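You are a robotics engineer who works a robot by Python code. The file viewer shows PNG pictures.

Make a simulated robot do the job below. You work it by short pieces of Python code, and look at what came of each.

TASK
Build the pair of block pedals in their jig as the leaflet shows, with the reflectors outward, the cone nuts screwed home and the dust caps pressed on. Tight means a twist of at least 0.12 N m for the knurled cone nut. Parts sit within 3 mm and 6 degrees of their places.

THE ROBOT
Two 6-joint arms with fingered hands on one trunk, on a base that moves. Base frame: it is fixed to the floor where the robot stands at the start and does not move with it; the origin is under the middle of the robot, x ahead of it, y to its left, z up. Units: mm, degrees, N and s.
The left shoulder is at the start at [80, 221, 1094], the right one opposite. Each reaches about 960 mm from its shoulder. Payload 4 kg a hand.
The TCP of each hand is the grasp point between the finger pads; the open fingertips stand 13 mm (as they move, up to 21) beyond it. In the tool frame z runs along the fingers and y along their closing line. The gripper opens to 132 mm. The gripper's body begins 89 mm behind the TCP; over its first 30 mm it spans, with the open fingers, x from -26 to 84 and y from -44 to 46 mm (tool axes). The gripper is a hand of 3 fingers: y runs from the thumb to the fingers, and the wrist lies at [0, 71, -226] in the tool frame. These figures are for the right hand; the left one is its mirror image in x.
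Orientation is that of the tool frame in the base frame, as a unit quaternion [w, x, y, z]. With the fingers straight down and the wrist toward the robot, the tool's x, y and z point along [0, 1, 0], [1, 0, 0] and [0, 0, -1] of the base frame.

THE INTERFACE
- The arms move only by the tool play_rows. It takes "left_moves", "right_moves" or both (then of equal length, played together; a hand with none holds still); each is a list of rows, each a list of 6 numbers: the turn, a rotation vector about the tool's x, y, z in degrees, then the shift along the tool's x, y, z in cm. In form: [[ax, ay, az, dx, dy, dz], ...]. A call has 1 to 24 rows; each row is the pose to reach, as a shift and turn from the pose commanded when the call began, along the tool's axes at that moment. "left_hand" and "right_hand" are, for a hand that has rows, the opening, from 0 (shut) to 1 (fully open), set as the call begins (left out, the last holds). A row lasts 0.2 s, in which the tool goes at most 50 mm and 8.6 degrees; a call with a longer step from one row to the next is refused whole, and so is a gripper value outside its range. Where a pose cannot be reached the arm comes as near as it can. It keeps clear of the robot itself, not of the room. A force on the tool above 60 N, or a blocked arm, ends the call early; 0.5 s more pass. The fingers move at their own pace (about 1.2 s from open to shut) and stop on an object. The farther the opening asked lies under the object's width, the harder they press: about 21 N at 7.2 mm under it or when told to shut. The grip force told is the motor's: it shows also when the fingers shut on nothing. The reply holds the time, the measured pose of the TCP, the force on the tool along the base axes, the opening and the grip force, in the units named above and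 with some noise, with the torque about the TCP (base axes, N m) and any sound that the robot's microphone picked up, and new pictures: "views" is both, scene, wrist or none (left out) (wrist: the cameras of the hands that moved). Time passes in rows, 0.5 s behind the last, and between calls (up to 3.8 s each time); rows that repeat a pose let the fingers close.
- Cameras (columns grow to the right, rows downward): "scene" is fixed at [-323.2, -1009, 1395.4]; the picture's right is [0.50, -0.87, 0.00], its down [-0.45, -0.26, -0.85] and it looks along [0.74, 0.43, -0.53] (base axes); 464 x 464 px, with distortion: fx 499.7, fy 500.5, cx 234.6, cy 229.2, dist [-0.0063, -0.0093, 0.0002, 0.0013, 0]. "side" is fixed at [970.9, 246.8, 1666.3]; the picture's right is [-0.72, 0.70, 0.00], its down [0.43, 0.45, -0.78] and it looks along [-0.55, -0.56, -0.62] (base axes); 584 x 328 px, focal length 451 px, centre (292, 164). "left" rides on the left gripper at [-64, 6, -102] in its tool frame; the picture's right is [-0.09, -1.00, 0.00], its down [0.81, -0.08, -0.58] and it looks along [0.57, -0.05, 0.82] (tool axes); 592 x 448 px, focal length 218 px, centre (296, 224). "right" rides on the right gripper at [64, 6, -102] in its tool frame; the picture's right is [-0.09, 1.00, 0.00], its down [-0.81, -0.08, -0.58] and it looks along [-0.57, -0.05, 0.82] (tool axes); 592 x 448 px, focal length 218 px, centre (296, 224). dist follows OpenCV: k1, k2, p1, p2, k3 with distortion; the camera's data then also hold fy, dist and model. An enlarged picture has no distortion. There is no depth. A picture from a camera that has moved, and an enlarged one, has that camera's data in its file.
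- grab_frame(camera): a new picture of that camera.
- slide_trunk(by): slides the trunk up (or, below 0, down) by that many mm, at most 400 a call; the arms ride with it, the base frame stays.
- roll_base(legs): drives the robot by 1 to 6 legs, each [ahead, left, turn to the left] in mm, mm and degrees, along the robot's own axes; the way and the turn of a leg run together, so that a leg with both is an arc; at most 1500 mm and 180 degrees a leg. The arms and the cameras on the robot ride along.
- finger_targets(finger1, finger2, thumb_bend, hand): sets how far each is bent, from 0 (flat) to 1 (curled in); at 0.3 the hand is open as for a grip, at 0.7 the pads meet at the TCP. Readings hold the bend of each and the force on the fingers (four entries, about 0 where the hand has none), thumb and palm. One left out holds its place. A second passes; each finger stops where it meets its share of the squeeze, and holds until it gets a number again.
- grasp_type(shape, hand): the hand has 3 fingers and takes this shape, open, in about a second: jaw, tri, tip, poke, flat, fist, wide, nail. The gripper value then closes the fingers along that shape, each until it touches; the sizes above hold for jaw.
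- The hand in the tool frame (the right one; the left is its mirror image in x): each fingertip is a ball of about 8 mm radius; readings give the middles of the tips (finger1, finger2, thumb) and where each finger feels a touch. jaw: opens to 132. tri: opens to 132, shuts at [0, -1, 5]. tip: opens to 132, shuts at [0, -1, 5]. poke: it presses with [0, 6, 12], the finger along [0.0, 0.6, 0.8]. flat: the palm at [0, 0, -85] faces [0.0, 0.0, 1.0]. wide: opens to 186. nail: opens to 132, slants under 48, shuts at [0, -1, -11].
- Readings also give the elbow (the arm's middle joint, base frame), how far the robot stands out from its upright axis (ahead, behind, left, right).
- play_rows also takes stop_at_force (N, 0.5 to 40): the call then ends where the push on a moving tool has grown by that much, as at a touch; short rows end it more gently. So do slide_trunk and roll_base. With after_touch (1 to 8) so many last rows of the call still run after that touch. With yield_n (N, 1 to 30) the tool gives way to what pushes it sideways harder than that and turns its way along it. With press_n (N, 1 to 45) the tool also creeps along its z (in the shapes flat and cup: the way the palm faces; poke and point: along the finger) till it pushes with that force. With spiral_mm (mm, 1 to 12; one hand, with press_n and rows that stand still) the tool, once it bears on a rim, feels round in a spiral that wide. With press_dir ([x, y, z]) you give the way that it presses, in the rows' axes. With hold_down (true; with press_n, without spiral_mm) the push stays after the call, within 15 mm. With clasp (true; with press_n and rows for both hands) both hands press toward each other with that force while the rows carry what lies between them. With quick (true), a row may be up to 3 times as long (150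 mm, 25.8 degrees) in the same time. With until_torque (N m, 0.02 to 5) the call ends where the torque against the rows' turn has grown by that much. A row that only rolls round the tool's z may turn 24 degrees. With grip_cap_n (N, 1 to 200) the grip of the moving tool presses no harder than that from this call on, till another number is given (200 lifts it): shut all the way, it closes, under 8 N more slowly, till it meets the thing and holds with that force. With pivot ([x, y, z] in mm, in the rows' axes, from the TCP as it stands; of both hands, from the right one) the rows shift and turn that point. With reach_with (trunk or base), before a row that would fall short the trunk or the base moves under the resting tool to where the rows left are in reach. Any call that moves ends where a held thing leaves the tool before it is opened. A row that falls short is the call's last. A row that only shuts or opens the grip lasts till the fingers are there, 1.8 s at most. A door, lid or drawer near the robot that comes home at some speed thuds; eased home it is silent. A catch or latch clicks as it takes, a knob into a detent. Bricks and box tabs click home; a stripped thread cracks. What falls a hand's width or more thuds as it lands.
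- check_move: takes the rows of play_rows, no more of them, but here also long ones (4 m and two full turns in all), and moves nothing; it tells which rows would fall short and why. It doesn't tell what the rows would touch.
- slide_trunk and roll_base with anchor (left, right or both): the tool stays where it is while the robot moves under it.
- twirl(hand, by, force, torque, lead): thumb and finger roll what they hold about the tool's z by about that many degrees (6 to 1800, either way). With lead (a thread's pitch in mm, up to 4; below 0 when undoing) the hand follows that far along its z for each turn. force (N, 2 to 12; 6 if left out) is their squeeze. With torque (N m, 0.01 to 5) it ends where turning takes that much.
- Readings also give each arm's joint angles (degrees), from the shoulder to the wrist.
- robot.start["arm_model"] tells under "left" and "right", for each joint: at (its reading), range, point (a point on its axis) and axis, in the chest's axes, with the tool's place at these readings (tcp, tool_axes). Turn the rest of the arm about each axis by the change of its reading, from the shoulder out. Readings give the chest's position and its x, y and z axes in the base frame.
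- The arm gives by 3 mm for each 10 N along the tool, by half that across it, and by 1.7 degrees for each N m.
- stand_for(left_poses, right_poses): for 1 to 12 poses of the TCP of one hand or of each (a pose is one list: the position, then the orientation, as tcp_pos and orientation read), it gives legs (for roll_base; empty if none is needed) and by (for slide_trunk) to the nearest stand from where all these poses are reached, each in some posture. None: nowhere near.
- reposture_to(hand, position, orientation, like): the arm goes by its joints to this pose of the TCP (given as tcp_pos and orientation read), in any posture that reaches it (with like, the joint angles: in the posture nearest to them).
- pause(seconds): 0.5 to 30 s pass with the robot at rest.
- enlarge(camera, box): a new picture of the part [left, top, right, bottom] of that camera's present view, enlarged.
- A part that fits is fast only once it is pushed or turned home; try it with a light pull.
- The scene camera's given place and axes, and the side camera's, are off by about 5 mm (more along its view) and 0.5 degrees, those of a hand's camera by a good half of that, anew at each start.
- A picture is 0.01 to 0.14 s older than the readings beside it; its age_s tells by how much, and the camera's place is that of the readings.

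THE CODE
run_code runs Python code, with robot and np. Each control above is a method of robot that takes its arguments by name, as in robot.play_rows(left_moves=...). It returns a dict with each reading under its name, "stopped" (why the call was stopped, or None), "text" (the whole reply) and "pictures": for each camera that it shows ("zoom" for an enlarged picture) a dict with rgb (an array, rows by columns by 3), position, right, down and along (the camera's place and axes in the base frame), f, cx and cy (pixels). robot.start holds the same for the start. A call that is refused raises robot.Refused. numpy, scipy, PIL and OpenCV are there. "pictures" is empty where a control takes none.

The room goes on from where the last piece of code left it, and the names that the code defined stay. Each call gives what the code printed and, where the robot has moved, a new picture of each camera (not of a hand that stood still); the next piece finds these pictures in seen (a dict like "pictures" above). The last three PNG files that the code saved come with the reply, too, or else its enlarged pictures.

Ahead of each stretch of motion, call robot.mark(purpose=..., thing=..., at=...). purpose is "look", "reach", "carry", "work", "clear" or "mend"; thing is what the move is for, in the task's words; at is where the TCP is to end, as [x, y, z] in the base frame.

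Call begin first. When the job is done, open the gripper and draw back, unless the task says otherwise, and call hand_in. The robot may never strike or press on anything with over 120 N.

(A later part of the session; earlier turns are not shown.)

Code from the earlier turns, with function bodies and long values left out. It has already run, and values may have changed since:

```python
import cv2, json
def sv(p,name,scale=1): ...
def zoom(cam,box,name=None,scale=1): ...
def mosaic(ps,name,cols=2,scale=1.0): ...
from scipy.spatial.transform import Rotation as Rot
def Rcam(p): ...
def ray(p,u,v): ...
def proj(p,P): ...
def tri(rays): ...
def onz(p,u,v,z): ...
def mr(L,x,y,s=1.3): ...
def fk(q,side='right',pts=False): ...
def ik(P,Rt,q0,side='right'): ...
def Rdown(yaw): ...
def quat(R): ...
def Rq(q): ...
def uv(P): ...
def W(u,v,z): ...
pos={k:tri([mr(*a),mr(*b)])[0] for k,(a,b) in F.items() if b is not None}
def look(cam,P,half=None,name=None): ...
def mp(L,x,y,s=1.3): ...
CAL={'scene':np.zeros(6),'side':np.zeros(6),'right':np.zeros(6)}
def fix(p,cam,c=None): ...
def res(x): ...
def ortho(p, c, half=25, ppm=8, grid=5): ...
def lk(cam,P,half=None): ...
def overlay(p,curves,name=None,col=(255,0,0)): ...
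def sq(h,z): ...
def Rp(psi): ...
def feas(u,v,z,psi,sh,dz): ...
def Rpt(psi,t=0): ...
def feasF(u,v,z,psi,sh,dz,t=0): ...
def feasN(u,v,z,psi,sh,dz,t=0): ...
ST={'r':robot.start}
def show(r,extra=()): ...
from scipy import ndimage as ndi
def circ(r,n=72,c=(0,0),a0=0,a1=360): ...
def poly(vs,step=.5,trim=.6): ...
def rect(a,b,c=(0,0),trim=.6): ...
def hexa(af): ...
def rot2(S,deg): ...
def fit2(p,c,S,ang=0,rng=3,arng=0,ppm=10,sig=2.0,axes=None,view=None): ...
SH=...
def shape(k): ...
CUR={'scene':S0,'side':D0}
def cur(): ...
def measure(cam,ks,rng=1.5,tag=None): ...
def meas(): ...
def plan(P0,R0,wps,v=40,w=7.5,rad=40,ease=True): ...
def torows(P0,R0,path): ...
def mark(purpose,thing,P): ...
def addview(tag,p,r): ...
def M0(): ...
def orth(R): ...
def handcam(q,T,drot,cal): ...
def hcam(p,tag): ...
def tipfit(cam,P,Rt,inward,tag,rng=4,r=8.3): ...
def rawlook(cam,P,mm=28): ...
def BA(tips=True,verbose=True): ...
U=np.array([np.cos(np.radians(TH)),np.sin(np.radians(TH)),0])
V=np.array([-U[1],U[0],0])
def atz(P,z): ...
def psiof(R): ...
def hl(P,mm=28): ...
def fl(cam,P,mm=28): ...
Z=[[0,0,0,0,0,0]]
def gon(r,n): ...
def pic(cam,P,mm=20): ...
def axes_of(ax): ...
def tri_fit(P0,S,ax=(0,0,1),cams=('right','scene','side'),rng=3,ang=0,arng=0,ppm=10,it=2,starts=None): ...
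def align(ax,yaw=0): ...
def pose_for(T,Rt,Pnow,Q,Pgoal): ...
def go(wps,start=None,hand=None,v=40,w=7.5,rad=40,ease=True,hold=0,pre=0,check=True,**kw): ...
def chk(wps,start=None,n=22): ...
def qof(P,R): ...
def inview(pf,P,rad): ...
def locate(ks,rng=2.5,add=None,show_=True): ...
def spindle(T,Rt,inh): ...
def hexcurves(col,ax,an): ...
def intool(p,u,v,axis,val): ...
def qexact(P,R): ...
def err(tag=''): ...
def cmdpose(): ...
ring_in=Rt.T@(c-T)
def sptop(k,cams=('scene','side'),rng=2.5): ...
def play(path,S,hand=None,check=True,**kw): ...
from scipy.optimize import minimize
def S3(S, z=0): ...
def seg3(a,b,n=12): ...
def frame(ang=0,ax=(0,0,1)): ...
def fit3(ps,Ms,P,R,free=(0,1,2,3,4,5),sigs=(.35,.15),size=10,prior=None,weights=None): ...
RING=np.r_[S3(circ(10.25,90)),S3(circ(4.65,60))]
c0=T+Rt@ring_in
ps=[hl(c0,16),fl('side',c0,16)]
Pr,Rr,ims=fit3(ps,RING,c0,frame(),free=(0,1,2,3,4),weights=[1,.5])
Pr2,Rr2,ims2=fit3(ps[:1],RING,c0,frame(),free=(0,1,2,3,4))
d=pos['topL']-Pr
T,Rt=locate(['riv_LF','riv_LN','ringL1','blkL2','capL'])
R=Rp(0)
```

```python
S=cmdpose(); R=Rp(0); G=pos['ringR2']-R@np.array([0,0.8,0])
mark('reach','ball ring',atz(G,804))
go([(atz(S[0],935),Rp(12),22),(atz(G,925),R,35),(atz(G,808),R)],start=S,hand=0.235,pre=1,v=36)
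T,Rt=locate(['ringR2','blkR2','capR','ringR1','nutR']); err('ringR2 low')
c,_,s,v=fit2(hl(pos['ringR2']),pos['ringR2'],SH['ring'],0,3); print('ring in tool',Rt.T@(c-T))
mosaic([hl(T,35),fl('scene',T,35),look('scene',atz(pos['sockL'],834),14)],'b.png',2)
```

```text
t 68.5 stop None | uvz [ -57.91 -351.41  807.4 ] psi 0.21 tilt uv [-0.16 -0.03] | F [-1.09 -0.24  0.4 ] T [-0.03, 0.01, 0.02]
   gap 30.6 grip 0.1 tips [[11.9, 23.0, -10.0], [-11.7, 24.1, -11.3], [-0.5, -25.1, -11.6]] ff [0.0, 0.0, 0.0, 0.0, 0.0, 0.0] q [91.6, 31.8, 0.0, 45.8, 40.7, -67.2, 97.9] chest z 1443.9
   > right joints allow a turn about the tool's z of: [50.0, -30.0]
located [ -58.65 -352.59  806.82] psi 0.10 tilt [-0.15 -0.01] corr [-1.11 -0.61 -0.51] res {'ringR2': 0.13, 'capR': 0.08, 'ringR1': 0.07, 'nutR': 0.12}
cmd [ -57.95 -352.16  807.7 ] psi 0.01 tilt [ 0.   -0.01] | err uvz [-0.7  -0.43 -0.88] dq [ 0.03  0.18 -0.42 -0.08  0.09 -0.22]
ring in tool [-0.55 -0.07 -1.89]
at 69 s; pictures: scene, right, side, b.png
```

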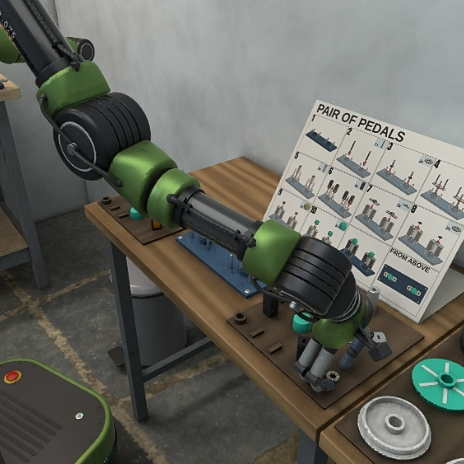

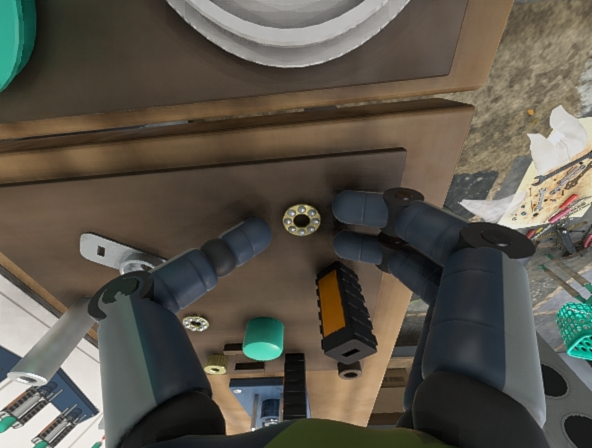

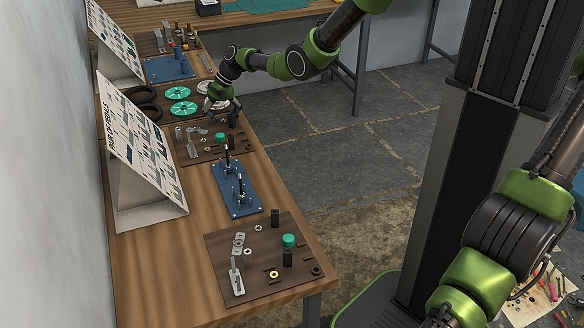

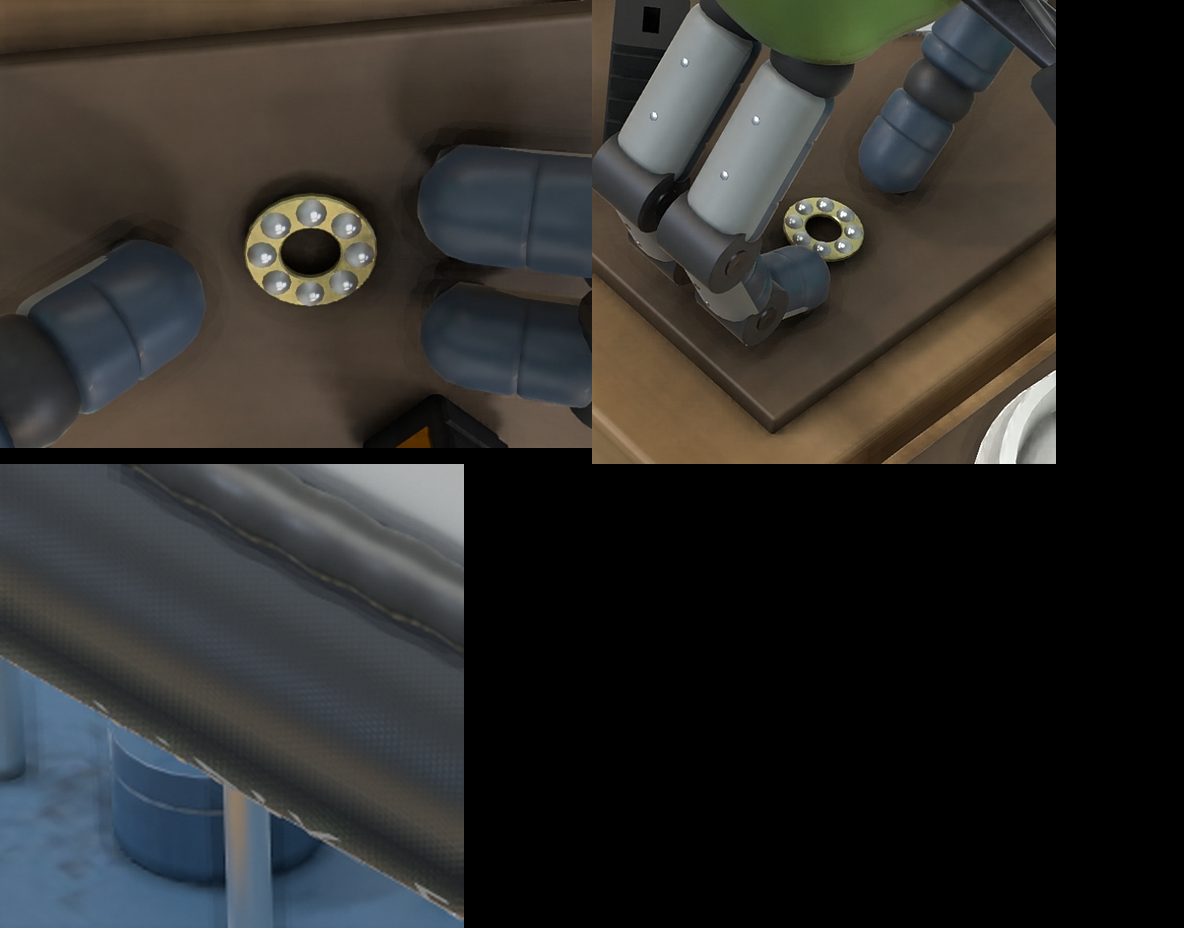

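```python
def nailpick(dx,dy,dz=1.5,cap=5):
    row=[0,0,0,dx/10,dy/10,dz/10]
    show(robot.play_rows(right_moves=[row]*3,press_n=3))
    return show(robot.play_rows(right_moves=Z*3,right_hand=0.0,grip_cap_n=cap,press_n=3))
def liftpath(S): return [(atz(S[0],S[0][2]+8*k),S[1]) for k in (0.5,1.25,2.25,3.5)]
r=nailpick(-0.5,-0.6)
ff=r['right_finger forces']; assert min(ff[0],ff[1],ff[4])>1, 'not three touches'
S=cmdpose(); ring_in=np.array([0.5,0.8,-3.6])
R=Rp(0); G=atz(pos['topR'],907.75+9)-R@ring_in
mark('carry','ball ring',G)
path=liftpath(S); path+=plan(*path[-1],[(atz(S[0],935),R,40),(atz(G,940),R,20),(G,R)],v=28,w=6)
print(len(path)); r=play(path,S)
T,Rt=locate(['riv_RF','riv_RN','riv_LF','riv_LN','topL'][:4]+['nutR']); err('ring hover')
c0=T+Rt@ring_in; ps=[hl(c0,16),fl('side',c0,16)]
Pr,Rr,ims=fit3(ps,RING,c0,frame(),free=(0,1,2,3,4),weights=[1,.5]); print(Rt.T@(Pr-T))
mosaic(ims+[look('side',atz(pos['sockL'],834),16)['rgb'][:,82:502]],'a.png',3)
```

```text
t 69.4 stop None | uvz [ -56.95 -353.71  803.  ] psi 0.21 tilt uv [ 0.13 -0.22] | F [-0.12  0.82  2.8 ] T [-0.04, -0.08, 0.05]
   gap 30.8 grip 0.2 tips [[11.9, 23.0, -10.0], [-11.7, 24.1, -11.3], [0.8, -24.0, -13.5]] ff [0.1, 0.1, 0.0, 0.1, 3.4, 0.0] q [91.6, 32.3, 0.0, 44.3, 41.1, -66.4, 97.1] chest z 1443.9
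   > right_mean force: [-0.26, 0.14, 2.27]
   > right_touch: [-, -, [-1.8, -22.4, -2.6]]
   > right joints allow a turn about the tool's z of: [50.0, -20.0]
t 71.2 stop None | uvz [ -57.11 -353.35  803.  ] psi 0.21 tilt uv [ 0.03 -0.16] | F [ 0.27 -0.65  3.1 ] T [-0.01, -0.01, -0.04]
   gap 10.3 grip 5.5 tips [[12.1, 12.1, -10.3], [-11.2, 13.1, -10.9], [0.3, -14.1, -13.3]] ff [2.7, 2.6, 0.1, 0.0, 4.6, 0.0] q [91.5, 32.2, 0.0, 44.6, 40.9, -66.4, 97.3] chest z 1443.9
   > right_mean force: [0.03, 0.31, 2.61]
   > right_touch: [[7.6, 7.0, -4.3], [-7.3, 7.6, -4.5], [1.0, -9.0, -6.9]]
   > right joints allow a turn about the tool's z of: [50.0, -20.0]
21
t 75.9 stop None | uvz [  0.03 -71.32 911.1 ] psi 0.21 tilt uv [-0.25  0.03] | F [-0.04  0.09  0.6 ] T [-0.01, 0.01, -0.01]
   gap 9.0 grip 5.1 tips [[11.8, 11.3, -11.0], [-12.1, 11.7, -11.0], [-0.1, -13.3, -13.1]] ff [1.4, 2.3, 0.0, 0.1, 3.3, 0.0] q [65.4, -3.6, 0.0, 112.1, 26.5, -78.3, 138.7] chest z 1443.9
   > right_touch: [[6.8, 5.1, -4.1], [-6.9, 8.0, -4.2], [1.5, -10.1, -3.2]]
   > right joints allow a turn about the tool's z of: [30.0, -60.0]
located [  0.28 -71.22 911.87] psi 0.05 tilt [-0.24  0.02] corr [-0.1   0.    0.57] res {'riv_RF': 0.04, 'riv_RN': 0.01, 'riv_LF': 0.04, 'riv_LN': 0.02}
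cmd [  0.53 -70.15 912.97] psi -0.01 tilt [0. 0.] | err uvz [-0.25 -1.07 -1.1 ] dq [ 0.07  0.17 -0.32 -0.07 -0.11 -0.13]
  fit3 [  0.88 -70.6  915.83] lean [6.59 0.73] ang -0.04 scores [0.83 0.89]
[-0.62 -0.58 -3.96]
at 76 s; pictures: scene, right, side, a.png
```

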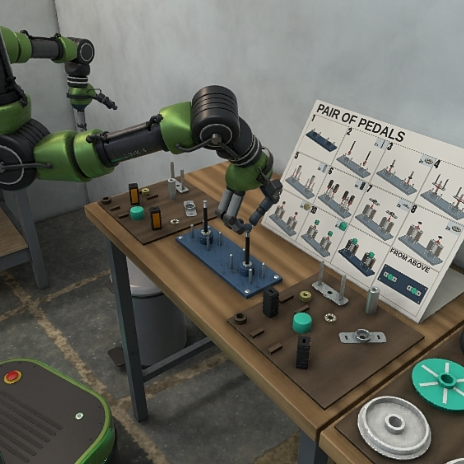

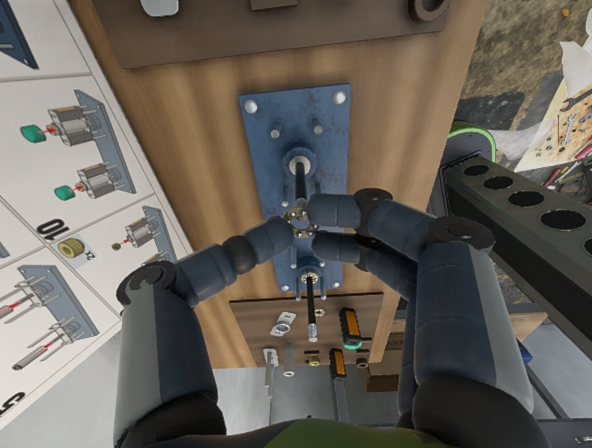

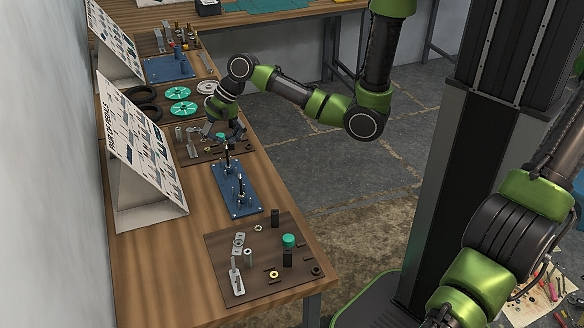

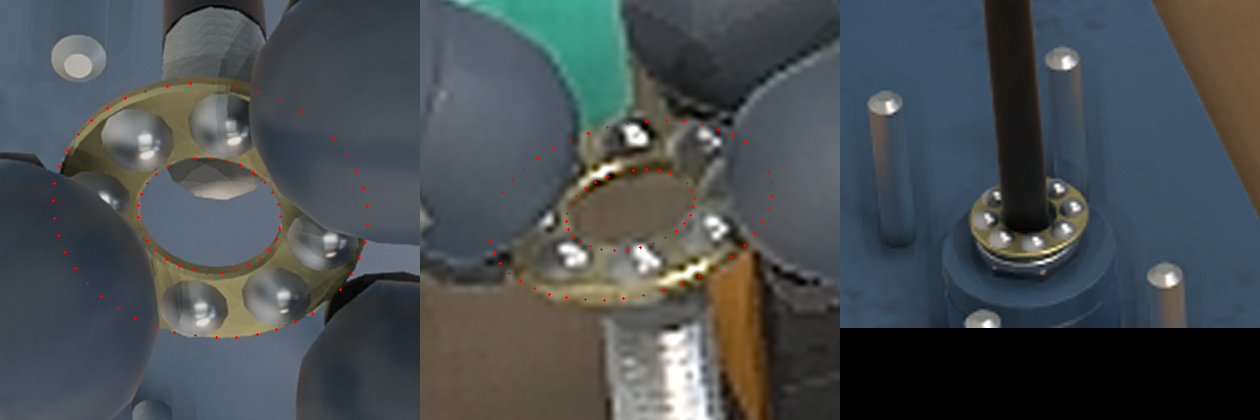

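```python
d=pos['topR']-Pr; d[2]=0
mark('carry','ball ring',atz(T+d,837))
path=plan(T,Rt,[(T+d+[0,0,-3],Rt,1),(T+d+[0,0,-16],Rt)],v=4,ease=False); path+=plan(*path[-1],[(atz(T+d,837),Rt)],v=5,ease=False)
r=play(path,(T,Rt),stop_at_force=2)
T,Rt=locate(['riv_RF','riv_RN','riv_LF','riv_LN'])
mosaic([hl(T,25),fl('side',T,20),fl('scene',T,20)],'b.png',3)
```

```text
t 79.8 stop None | uvz [  1.2  -69.96 837.4 ] psi 0.21 tilt uv [-0.25  0.03] | F [ 1.25 -0.13  0.6 ] T [0.01, 0.03, 0.01]
   gap 9.1 grip 5.2 tips [[11.8, 11.3, -11.0], [-12.1, 11.7, -11.0], [-0.1, -13.3, -13.1]] ff [1.7, 2.5, 0.1, 0.0, 3.2, 0.1] q [65.2, -4.9, 0.0, 100.8, 28.3, -67.0, 132.8] chest z 1442.9
   > right_touch: [[7.3, 5.3, -3.3], [-6.9, 6.6, -4.1], [2.0, -9.6, -3.7]]
   > right joints allow a turn about the tool's z of: [30.0, -80.0]
located [  0.31 -69.84 836.95] psi 0.12 tilt [-0.19  0.01] corr [-0.96  0.42 -0.47] res {'riv_RF': 0.07, 'riv_RN': 0.1, 'riv_LF': 0.04, 'riv_LN': 0.06}
at 80 s; pictures: scene, right, side, b.png
```

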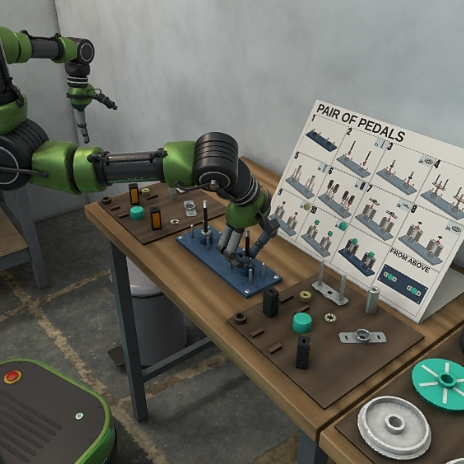

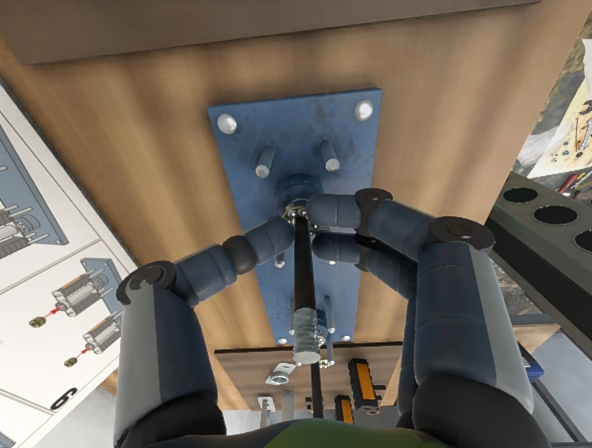

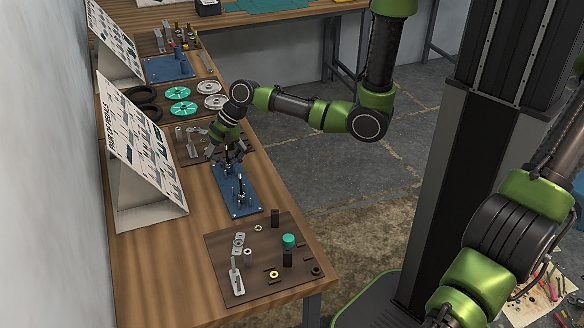

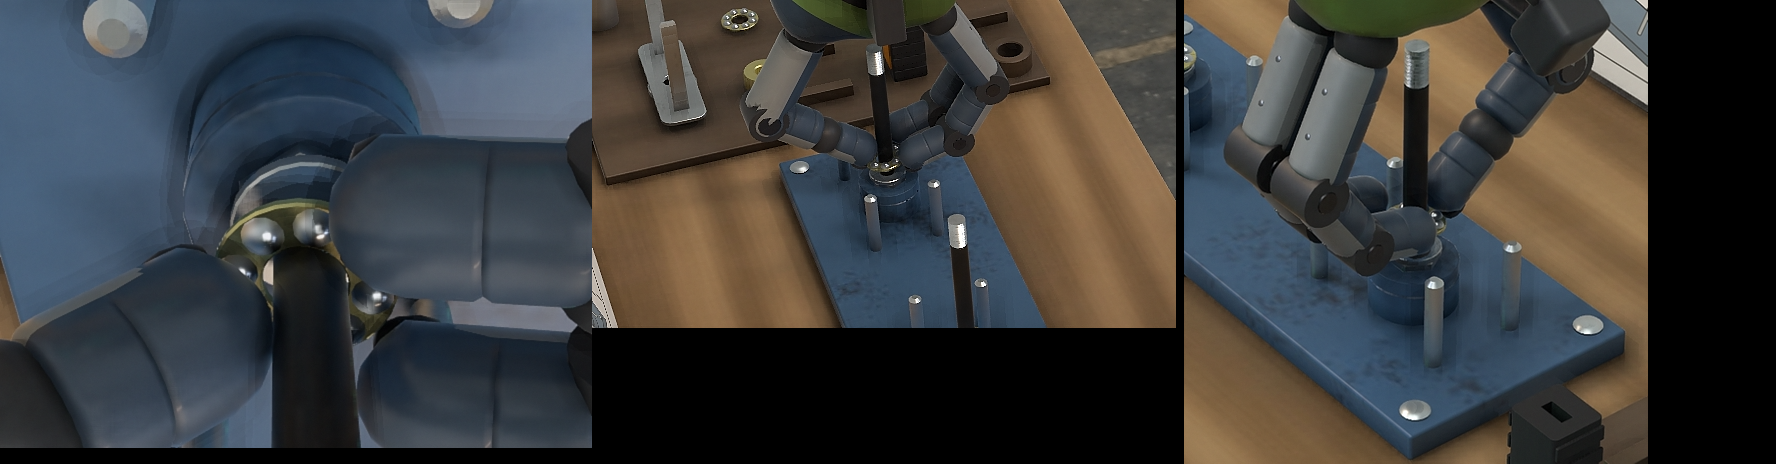

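```python
S=cmdpose(); mark('clear','ball ring',atz(S[0],940))
go([(atz(S[0],940),S[1])],start=S,hand=0.2,pre=1,v=30)
r=show(robot.grasp_type(shape='jaw',hand='right'))
T,Rt=locate(['riv_RF','riv_RN','riv_LF','riv_LN','nutR','blkR1'],add='v3')
ps=[zoom('scene',[250,200,290,240]),zoom('scene',[398,300,438,340]),zoom('side',[165,195,215,223]),zoom('side',[75,55,125,83]),zoom('scene',[298,80,338,120]),look('scene',atz(pos['sockR'],834),14)]
mosaic(ps,'b.png',3,0.85)
```

```text
t 82.5 stop None | uvz [  0.6  -69.56 939.1 ] psi 0.21 tilt uv [-0.1   0.06] | F [ 0.19 -0.46  0.  ] T [-0.01, -0.02, -0.01]
   gap 25.8 grip 0.2 tips [[11.8, 21.0, -10.8], [-12.8, 21.0, -11.0], [0.4, -21.7, -11.9]] ff [0.0, 0.0, 0.0, 0.0, 0.1, 0.1] q [65.3, -2.8, 0.0, 116.0, 26.2, -82.5, 140.9] chest z 1442.9
   > right joints allow a turn about the tool's z of: [20.0, -50.0]
t 83.4 stop None | uvz [  0.49 -69.83 939.2 ] psi 0.21 tilt uv [-0.25  0.03] | F [-0.76  1.31 -0.7 ] T [-0.03, -0.03, 0.02]
   gap 129.9 grip 0.1 tips [[12.0, 69.7, 5.3], [-12.8, 70.8, 7.1], [-0.1, -73.0, 5.0]] ff [0.0, 0.1, 0.1, 0.1, 0.1, 0.0] q [65.3, -2.8, 0.0, 116.0, 26.2, -82.5, 140.9] chest z 1442.9
located [ -0.66 -70.   939.95] psi 0.05 tilt [-0.16 -0.02] corr [-1.25  0.43  0.6 ] res {'riv_RF': 0.04, 'riv_RN': 0.02, 'riv_LF': 0.07, 'riv_LN': 0.06}
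at 83 s; pictures: scene, right, side, b.png
```

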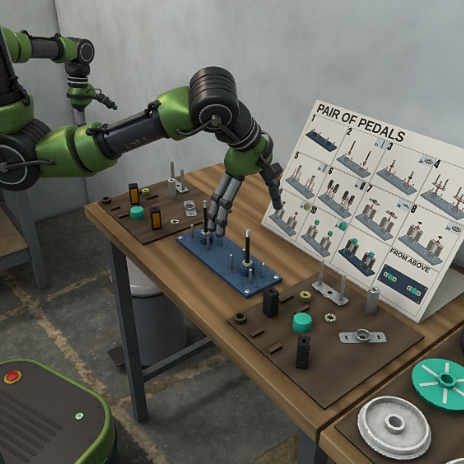

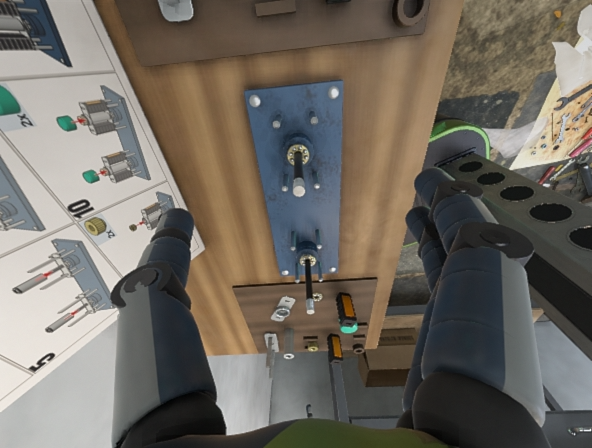

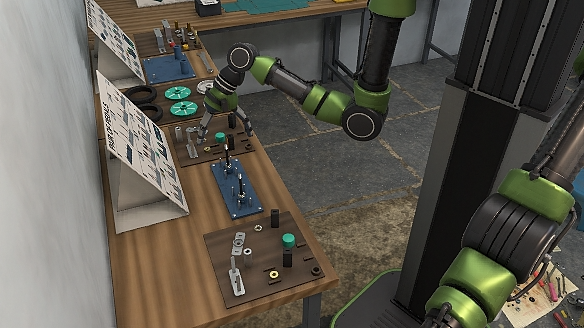

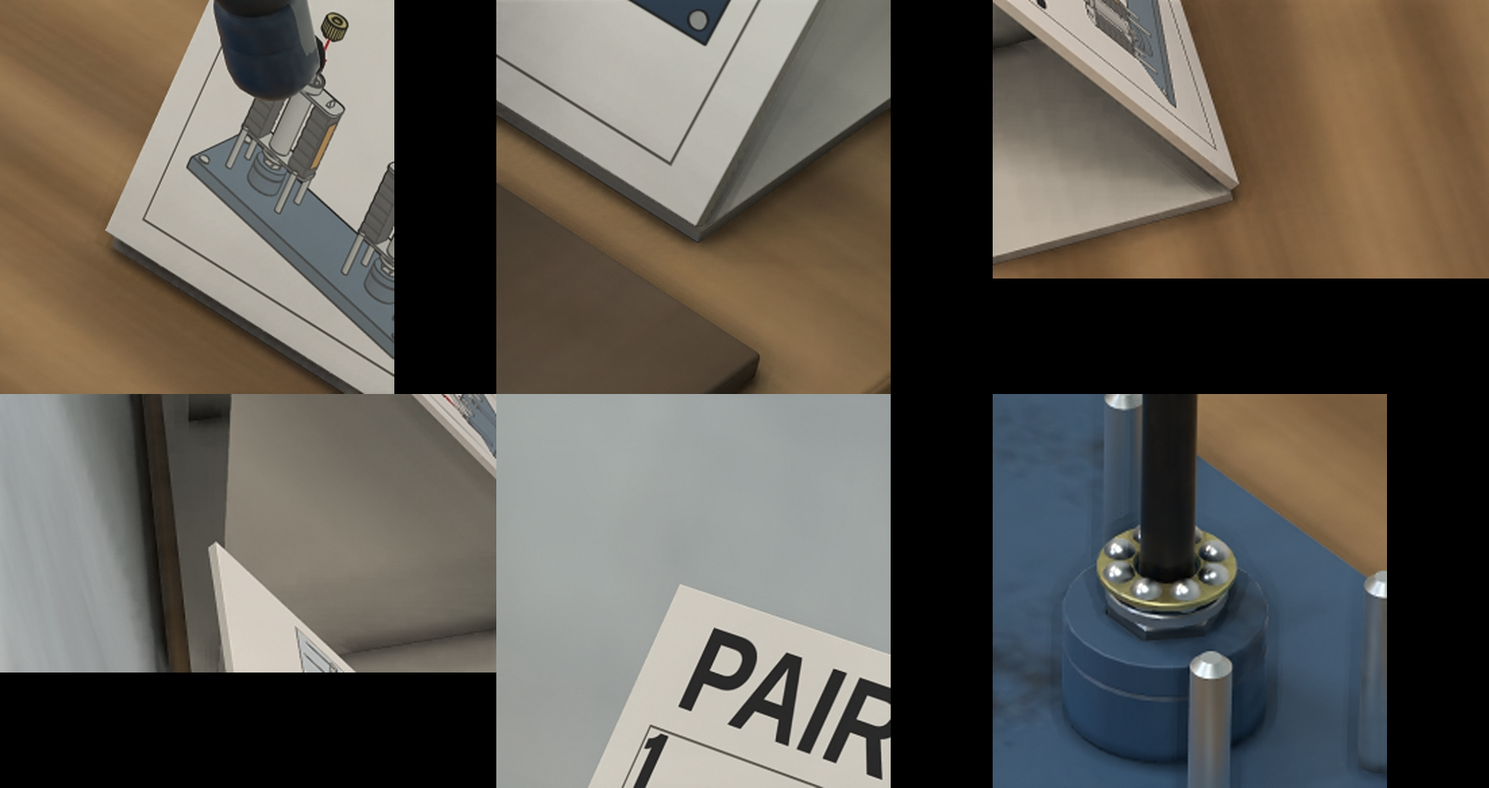

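```python
s_=lambda x:(x+.5)/.85-.5
bl,e=tri([ray(fix(ps[0],'scene'),s_(106),s_(230)),ray(fix(ps[2],'side'),s_(1239)-1168,s_(183))]); br=onz(fix(ps[1],'scene'),s_(695)-584,s_(225),bl[2])
o,d=ray(fix(ps[4],'scene'),s_(680)-584,s_(584)-464); tl=o+d*((bl-o)@V)/(d@V)
print('leaflet',uv(bl),e,uv(br),uv(tl))
def rrect(a,b,r,step=1.0):
    out=[poly(np.array([[a/2,-b/2],[a/2,b/2],[-a/2,b/2],[-a/2,-b/2]]),step=step,trim=r)]
    for k,(sx,sy) in enumerate(((1,1),(-1,1),(-1,-1),(1,-1))): out.append(circ(r,6,(sx*(a/2-r),sy*(b/2-r)),90*k+7,90*k+97))
    return np.vstack(out)
def bars(h0=2,h1=52,bx=4,by=1.5): return np.vstack([seg3((sx*bx,y+sy*by,h0),(sx*bx,y+sy*by,h1),14) for y in(-27,27) for sx in(-1,1) for sy in(-1,1)])
INP=np.vstack([S3(rrect(24,76,5.5)),S3(circ(4.6,30)),bars()])
POSE={}
ims=[]
for k,a0 in(('inR',-1),('inL',-3)):
    P0=atz(pos[k+'_hole'],812.5); pp=[fl('scene',P0+[0,0,20],50),fl('side',P0+[0,0,20],50)]
    Pp,Rr,im=fit3(pp,INP,P0,frame(a0),free=(0,1,2,5),sigs=(1,.5,.25),size=30); POSE[k]=(Pp,Rr); ims+=im
mosaic(ims,'a.png',2,1.5)
```

```text
leaflet [145.11  61.2  805.35] [0.23733160185076774, 0.23733160185080313] [ 148.25 -358.29  805.35] [ 293.81   61.2  1065.38]
  fit3 [  81.76 -212.66  811.56] lean [0. 0.] ang -0.75 scores [1.5  1.61]
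  fit3 [ 90.04 328.63 811.56] lean [0. 0.] ang -3.50 scores [1.15 2.04]
at 83 s; pictures: a.png
```

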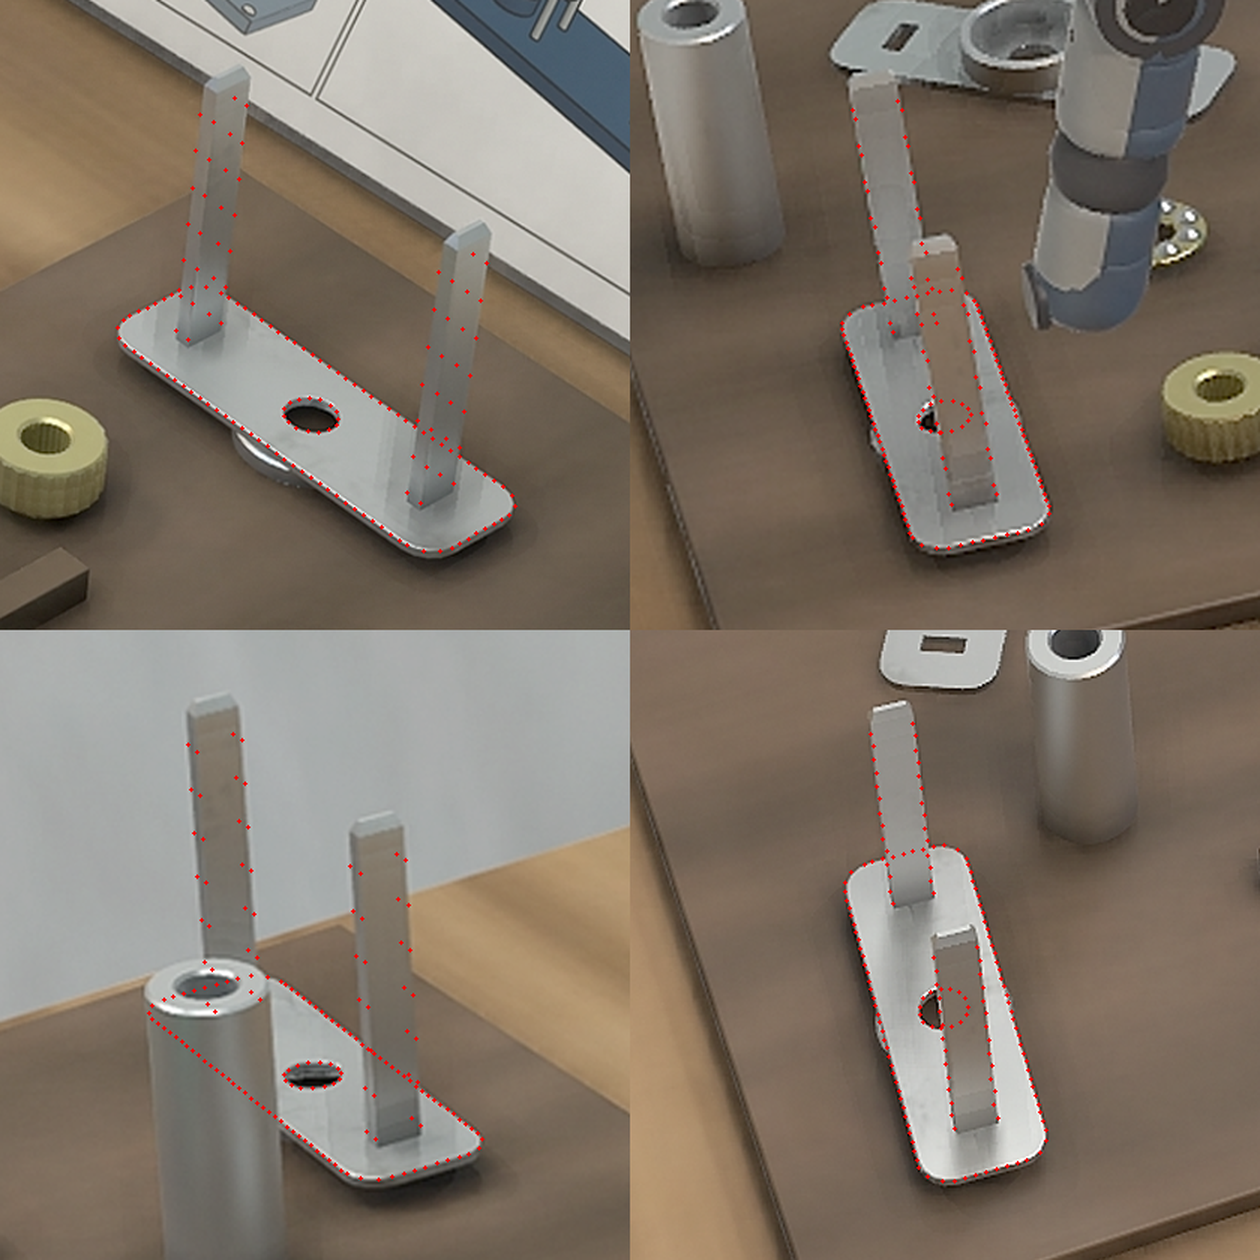

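```python
S=cmdpose(); R=Rp(-0.75); G=POSE['inR'][0]-R@np.array([0,0,0]); G=G+R@np.array([3,0,0])
mark('reach','barred plate',atz(G,819))
go([(atz(G,925),R,35),(atz(G,842),R)],start=S,hand=0.24,v=24,hold=2)
T,Rt=locate(['nutR','ringR1','tubeR','capR','blkR1','riv_RF']); err('inR hover')
pf=handcam(CUR['right'],T,ST['dr'],CAL['right'])[0]
mosaic([hl(T,50),fl('scene',T,40),fl('side',T,40)],'b.png',2)
print('nut',Rt.T@(pos['nutR']-T),'plate',Rt.T@(POSE['inR'][0]-T))
```

```text
t 87.3 stop None | uvz [  80.76 -214.47  840.6 ] psi -0.87 tilt uv [-0.16 -0.03] | F [-0.02 -0.22  1.2 ] T [0.02, 0.0, -0.01]
   gap 30.6 grip 0.1 tips [[11.9, 23.3, 5.5], [-10.9, 24.0, 4.5], [-0.7, -25.2, 4.3]] ff [0.1, 0.0, 0.0, 0.0, 0.1, 0.1] q [71.0, 20.3, 0.0, 70.0, 31.8, -64.4, 125.1] chest z 1443.2
   > right_mean force: [-0.01, 0.02, -0.06]
   > right joints allow a turn about the tool's z of: [30.0, -100.0]
located [  80.46 -214.47  840.87] psi -0.87 tilt [-0.1  -0.05] corr [-0.47  0.22  0.28] res {'ringR1': 0.08, 'tubeR': 0.05, 'capR': 0.28, 'blkR1': 0.12, 'riv_RF': 0.04}
cmd [  81.22 -215.17  842.1 ] psi -0.75 tilt [0.   0.01] | err uvz [-0.76  0.7  -1.23] dq [-0.05 -0.17  0.07 -0.16  0.16  0.11]
nut [-18.98  44.8   22.46] plate [-1.86 -1.32 29.31]
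at 87 s; pictures: scene, right, side, b.png
```

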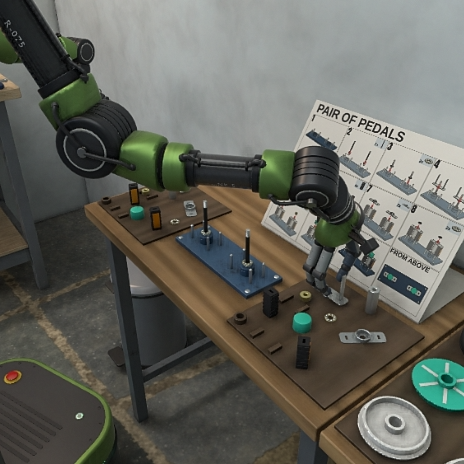

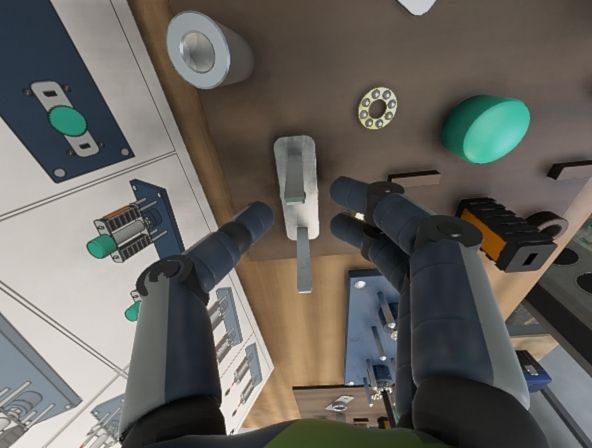

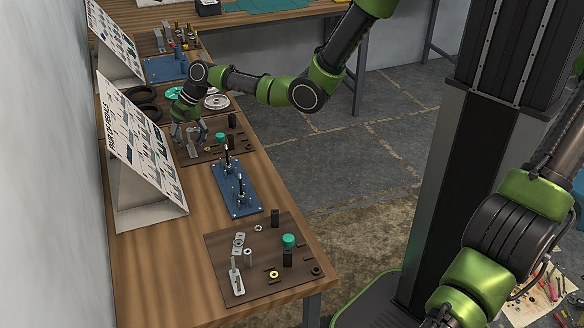

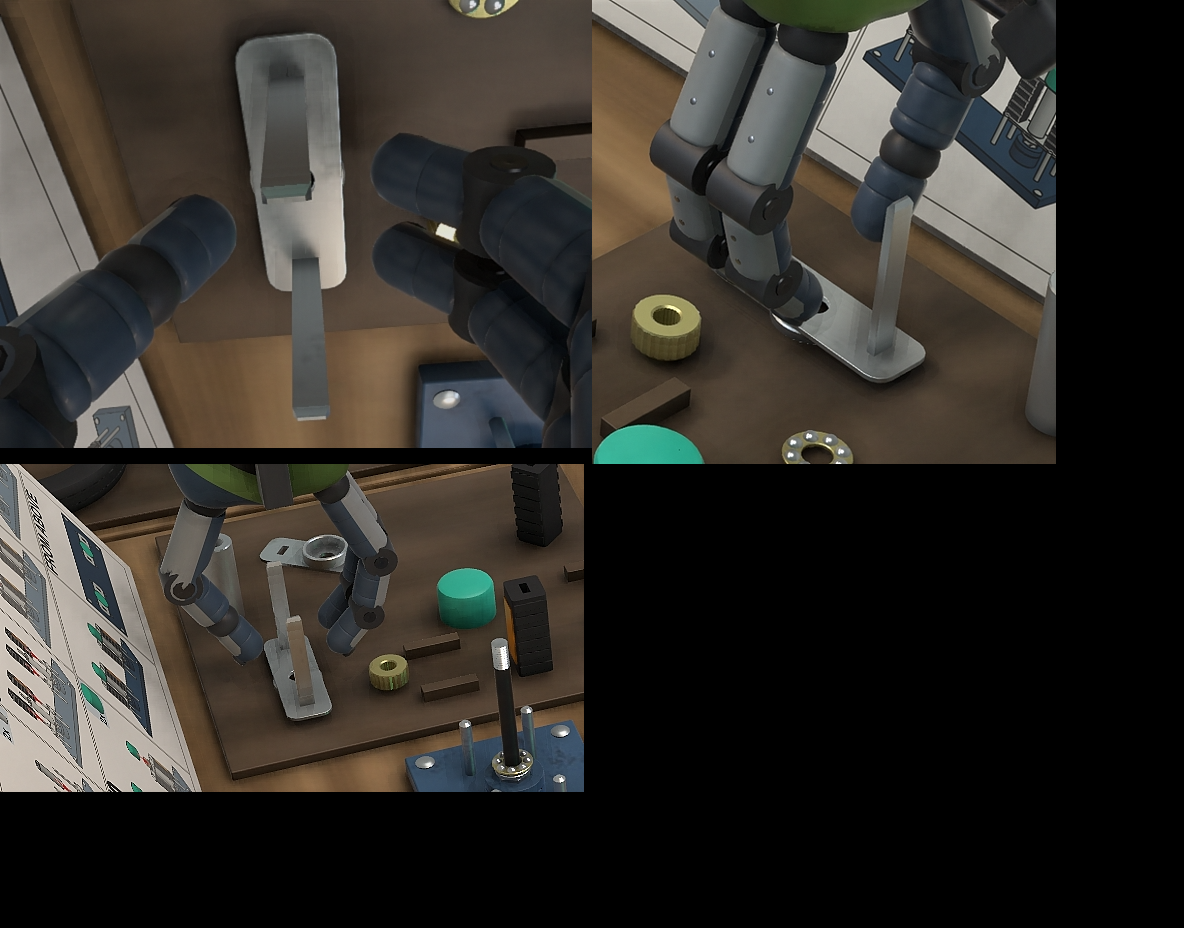

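```python
dip=intool(pf,387,188,0,21); pip=intool(pf,457,233,0,22); print(dip,pip,intool(pf,173,268,0,11))
a=np.radians(np.arange(0,360,5))
def capsd(X,a_,b_):
    t=np.clip((X-a_)@(b_-a_)/((b_-a_)@(b_-a_)),0,1); return np.linalg.norm(X-a_-t[:,None]*(b_-a_),axis=1)
for sx in (3,5,7,9):
    G=atz(POSE['inR'][0]+R@np.array([sx,0,0]),819.5)
    X=(pos['nutR']+10.5*(np.cos(a)[:,None]*U+np.sin(a)[:,None]*V)-G)@R
    print(sx,capsd(X,np.array([-12,23.7,5]),np.array([-12,dip[1],dip[2]])).min()-8.3,capsd(X,np.array([-12,dip[1],dip[2]]),np.array([-12,dip[1],dip[2]-1])).min()-10)
```

```text
[ 21.    38.66 -12.81] [ 22.    47.97 -47.03] [ 11.   -48.03 -42.76]
3 -0.12403854828292182 3.858015994817512
5 0.7340218094751219 4.007168642533708
7 1.748794289111034 4.3561334359552095
9 2.8995608872181595 4.917721959808677
at 87 s; pictures: none, as the robot has not moved
```

```python
G=atz(POSE['inR'][0]+Rt@np.array([4,-0.3,0]),821)
go([(atz(G,835),Rt,3),(G,Rt)],start=(T,Rt),v=7,hand=0.215)
T,Rt=locate(['ringR1','tubeR','capR','blkR1','riv_RF']); print('plate',Rt.T@(POSE['inR'][0]-T))
r=show(robot.play_rows(right_moves=Z*3,press_n=2))
r=show(robot.play_rows(right_moves=Z*3,right_hand=0.0,grip_cap_n=12,press_n=2))
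T,Rt=locate(['ringR1','tubeR','capR','blkR1','riv_RF'])
P0=POSE['inR'][0]; pp=[hl(P0+[0,0,20],55),fl('scene',P0+[0,0,20],50),fl('side',P0+[0,0,20],50)]
Pp,Rr,im=fit3(pp,INP,*POSE['inR'],sigs=(.5,.25),size=30); mosaic(im,'a.png',3,1.2); print(Rt.T@(Pp-T))
sv(fl('side',T,20),'b.png',1.5)
```

```text
t 88.8 stop None | uvz [  83.79 -218.63  823.2 ] psi -0.87 tilt uv [-0.09  0.06] | F [-0.11  1.04  0.  ] T [0.0, 0.03, 0.01]
   gap 28.6 grip 0.1 tips [[12.4, 22.5, 5.4], [-11.6, 22.3, 4.8], [0.0, -22.6, 3.8]] ff [0.0, 0.0, 0.0, 0.0, 0.0, 0.0] q [70.9, 21.5, 0.0, 65.0, 32.8, -61.2, 122.8] chest z 1443.2
   > right joints allow a turn about the tool's z of: [30.0, -80.0]
located [  82.96 -217.15  821.83] psi -0.87 tilt [-0.09 -0.02] corr [-0.37  1.45 -1.08] res {'ringR1': 0.12, 'tubeR': 0.17, 'capR': 0.09, 'blkR1': 0.1, 'riv_RF': 0.06}
plate [-4.48  1.25 10.27]
t 89.6 stop None | uvz [  82.42 -218.44  821.6 ] psi -0.87 tilt uv [-0.06 -0.09] | F [-0.8 -1.2  0.1] T [-0.03, -0.03, -0.05]
   gap 28.6 grip 0.1 tips [[12.4, 22.5, 5.4], [-11.6, 22.3, 4.8], [0.0, -22.6, 3.8]] ff [0.0, 0.0, 0.0, 0.1, 1.0, 0.1] q [71.0, 21.5, 0.0, 64.7, 32.9, -61.0, 122.6] chest z 1443.2
   > right_mean force: [0.01, -0.11, 0.23]
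   > right_touch: [-, -, [-1.4, -24.7, 14.9]]
   > right joints allow a turn about the tool's z of: [30.0, -70.0]
t 91.0 stop None | uvz [  81.19 -218.09  821.2 ] psi -0.87 tilt uv [-0.06 -0.09] | F [-1.24 -0.41  5.8 ] T [0.0, 0.02, -0.02]
   gap 15.0 grip 5.0 tips [[12.3, 15.0, 4.6], [-12.6, 14.0, 4.9], [-0.3, -13.8, 2.9]] ff [2.4, 1.7, 0.0, 0.0, 4.8, 0.0] q [71.0, 21.5, 0.0, 64.9, 32.8, -61.2, 122.7] chest z 1443.7
   > right_mean force: [-0.23, 0.24, 4.17]
   > right_touch: [[12.5, 11.1, 11.4], [-11.6, 10.7, 11.0], [-1.7, -13.2, 11.4]]
   > right joints allow a turn about the tool's z of: [30.0, -80.0]
located [  82.3  -217.2   822.36] psi -0.89 tilt [-0.09 -0.11] corr [0.81 0.37 0.75] res {'ringR1': 0.08, 'tubeR': 0.09, 'capR': 0.43, 'blkR1': 0.2, 'riv_RF': 0.02}
  fit3 [  83.49 -212.72  811.5 ] lean [0.1  0.24] ang -1.41 scores [1.08 0.73 1.06]
[-4.52 -1.13 10.86]
at 91 s; pictures: scene, right, side, a.png, b.png
```

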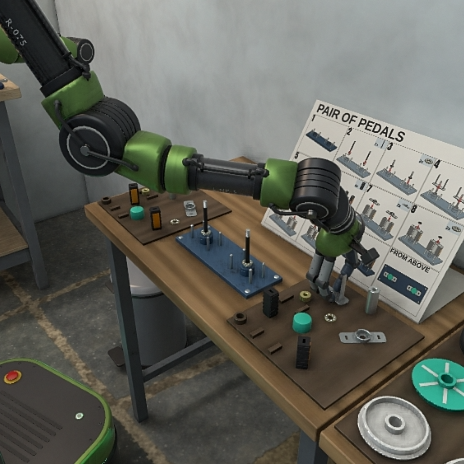

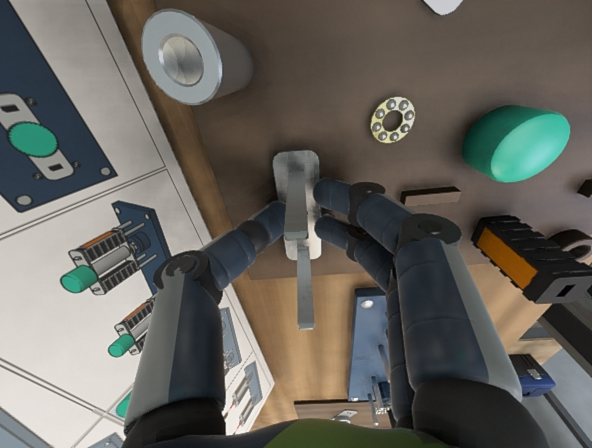

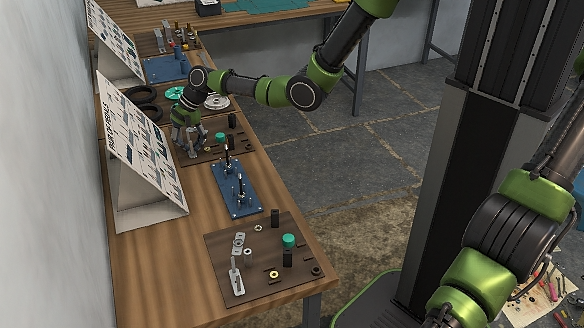

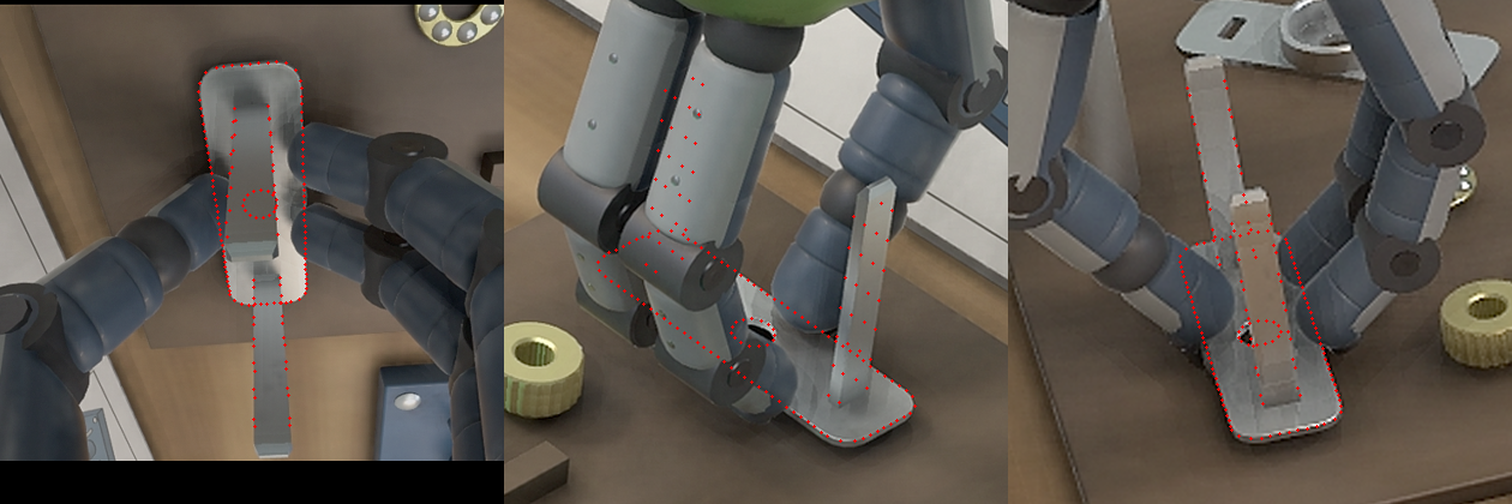

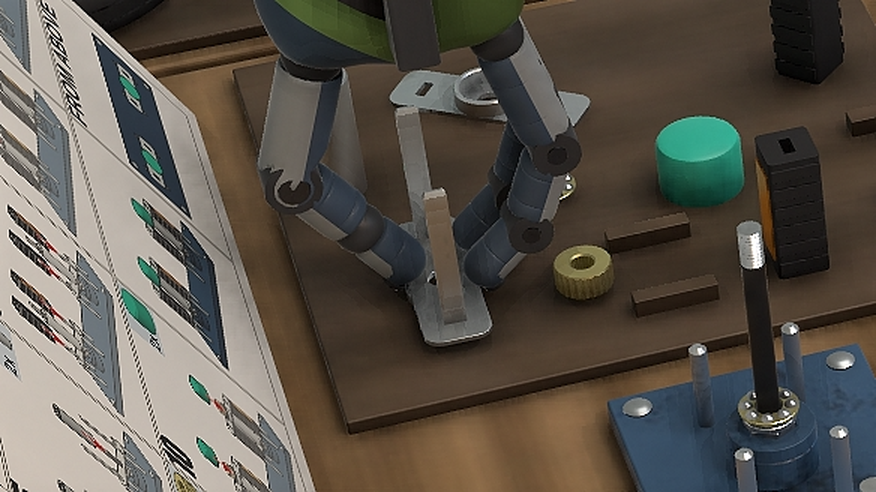

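```python
r=show(robot.pause(seconds=0.6))
T,Rt=locate(['ringR1','tubeR','capR','blkR1','riv_RF'])
P0=POSE['inR'][0]
mosaic([look('side',P0,12),look('scene',P0-10*U,12),hl(P0,25)],'b.png',2,1.2)
```

```text
t 91.6 stop None | uvz [  81.32 -218.14  821.2 ] psi -0.87 tilt uv [-0.16 -0.03] | F [-1.56  0.11  5.2 ] T [0.0, 0.0, 0.03]
   gap 14.9 grip 5.4 tips [[12.3, 15.0, 4.6], [-12.6, 14.0, 4.9], [-0.3, -13.8, 2.9]] ff [2.6, 2.2, 0.0, 0.1, 4.6, 0.0] q [71.0, 21.5, 0.0, 64.9, 32.7, -61.2, 122.8] chest z 1443.6
   > right_mean force: [-1.41, 0.95, 6.06]
   > right_touch: [[12.0, 10.8, 11.0], [-10.4, 11.7, 11.2], [-1.8, -13.2, 12.1]]
located [  82.39 -217.22  822.4 ] psi -0.89 tilt [-0.16 -0.11] corr [0.79 0.42 0.79] res {'ringR1': 0.08, 'tubeR': 0.09, 'capR': 0.45, 'blkR1': 0.21, 'riv_RF': 0.03}
at 92 s; pictures: scene, side, b.png
```

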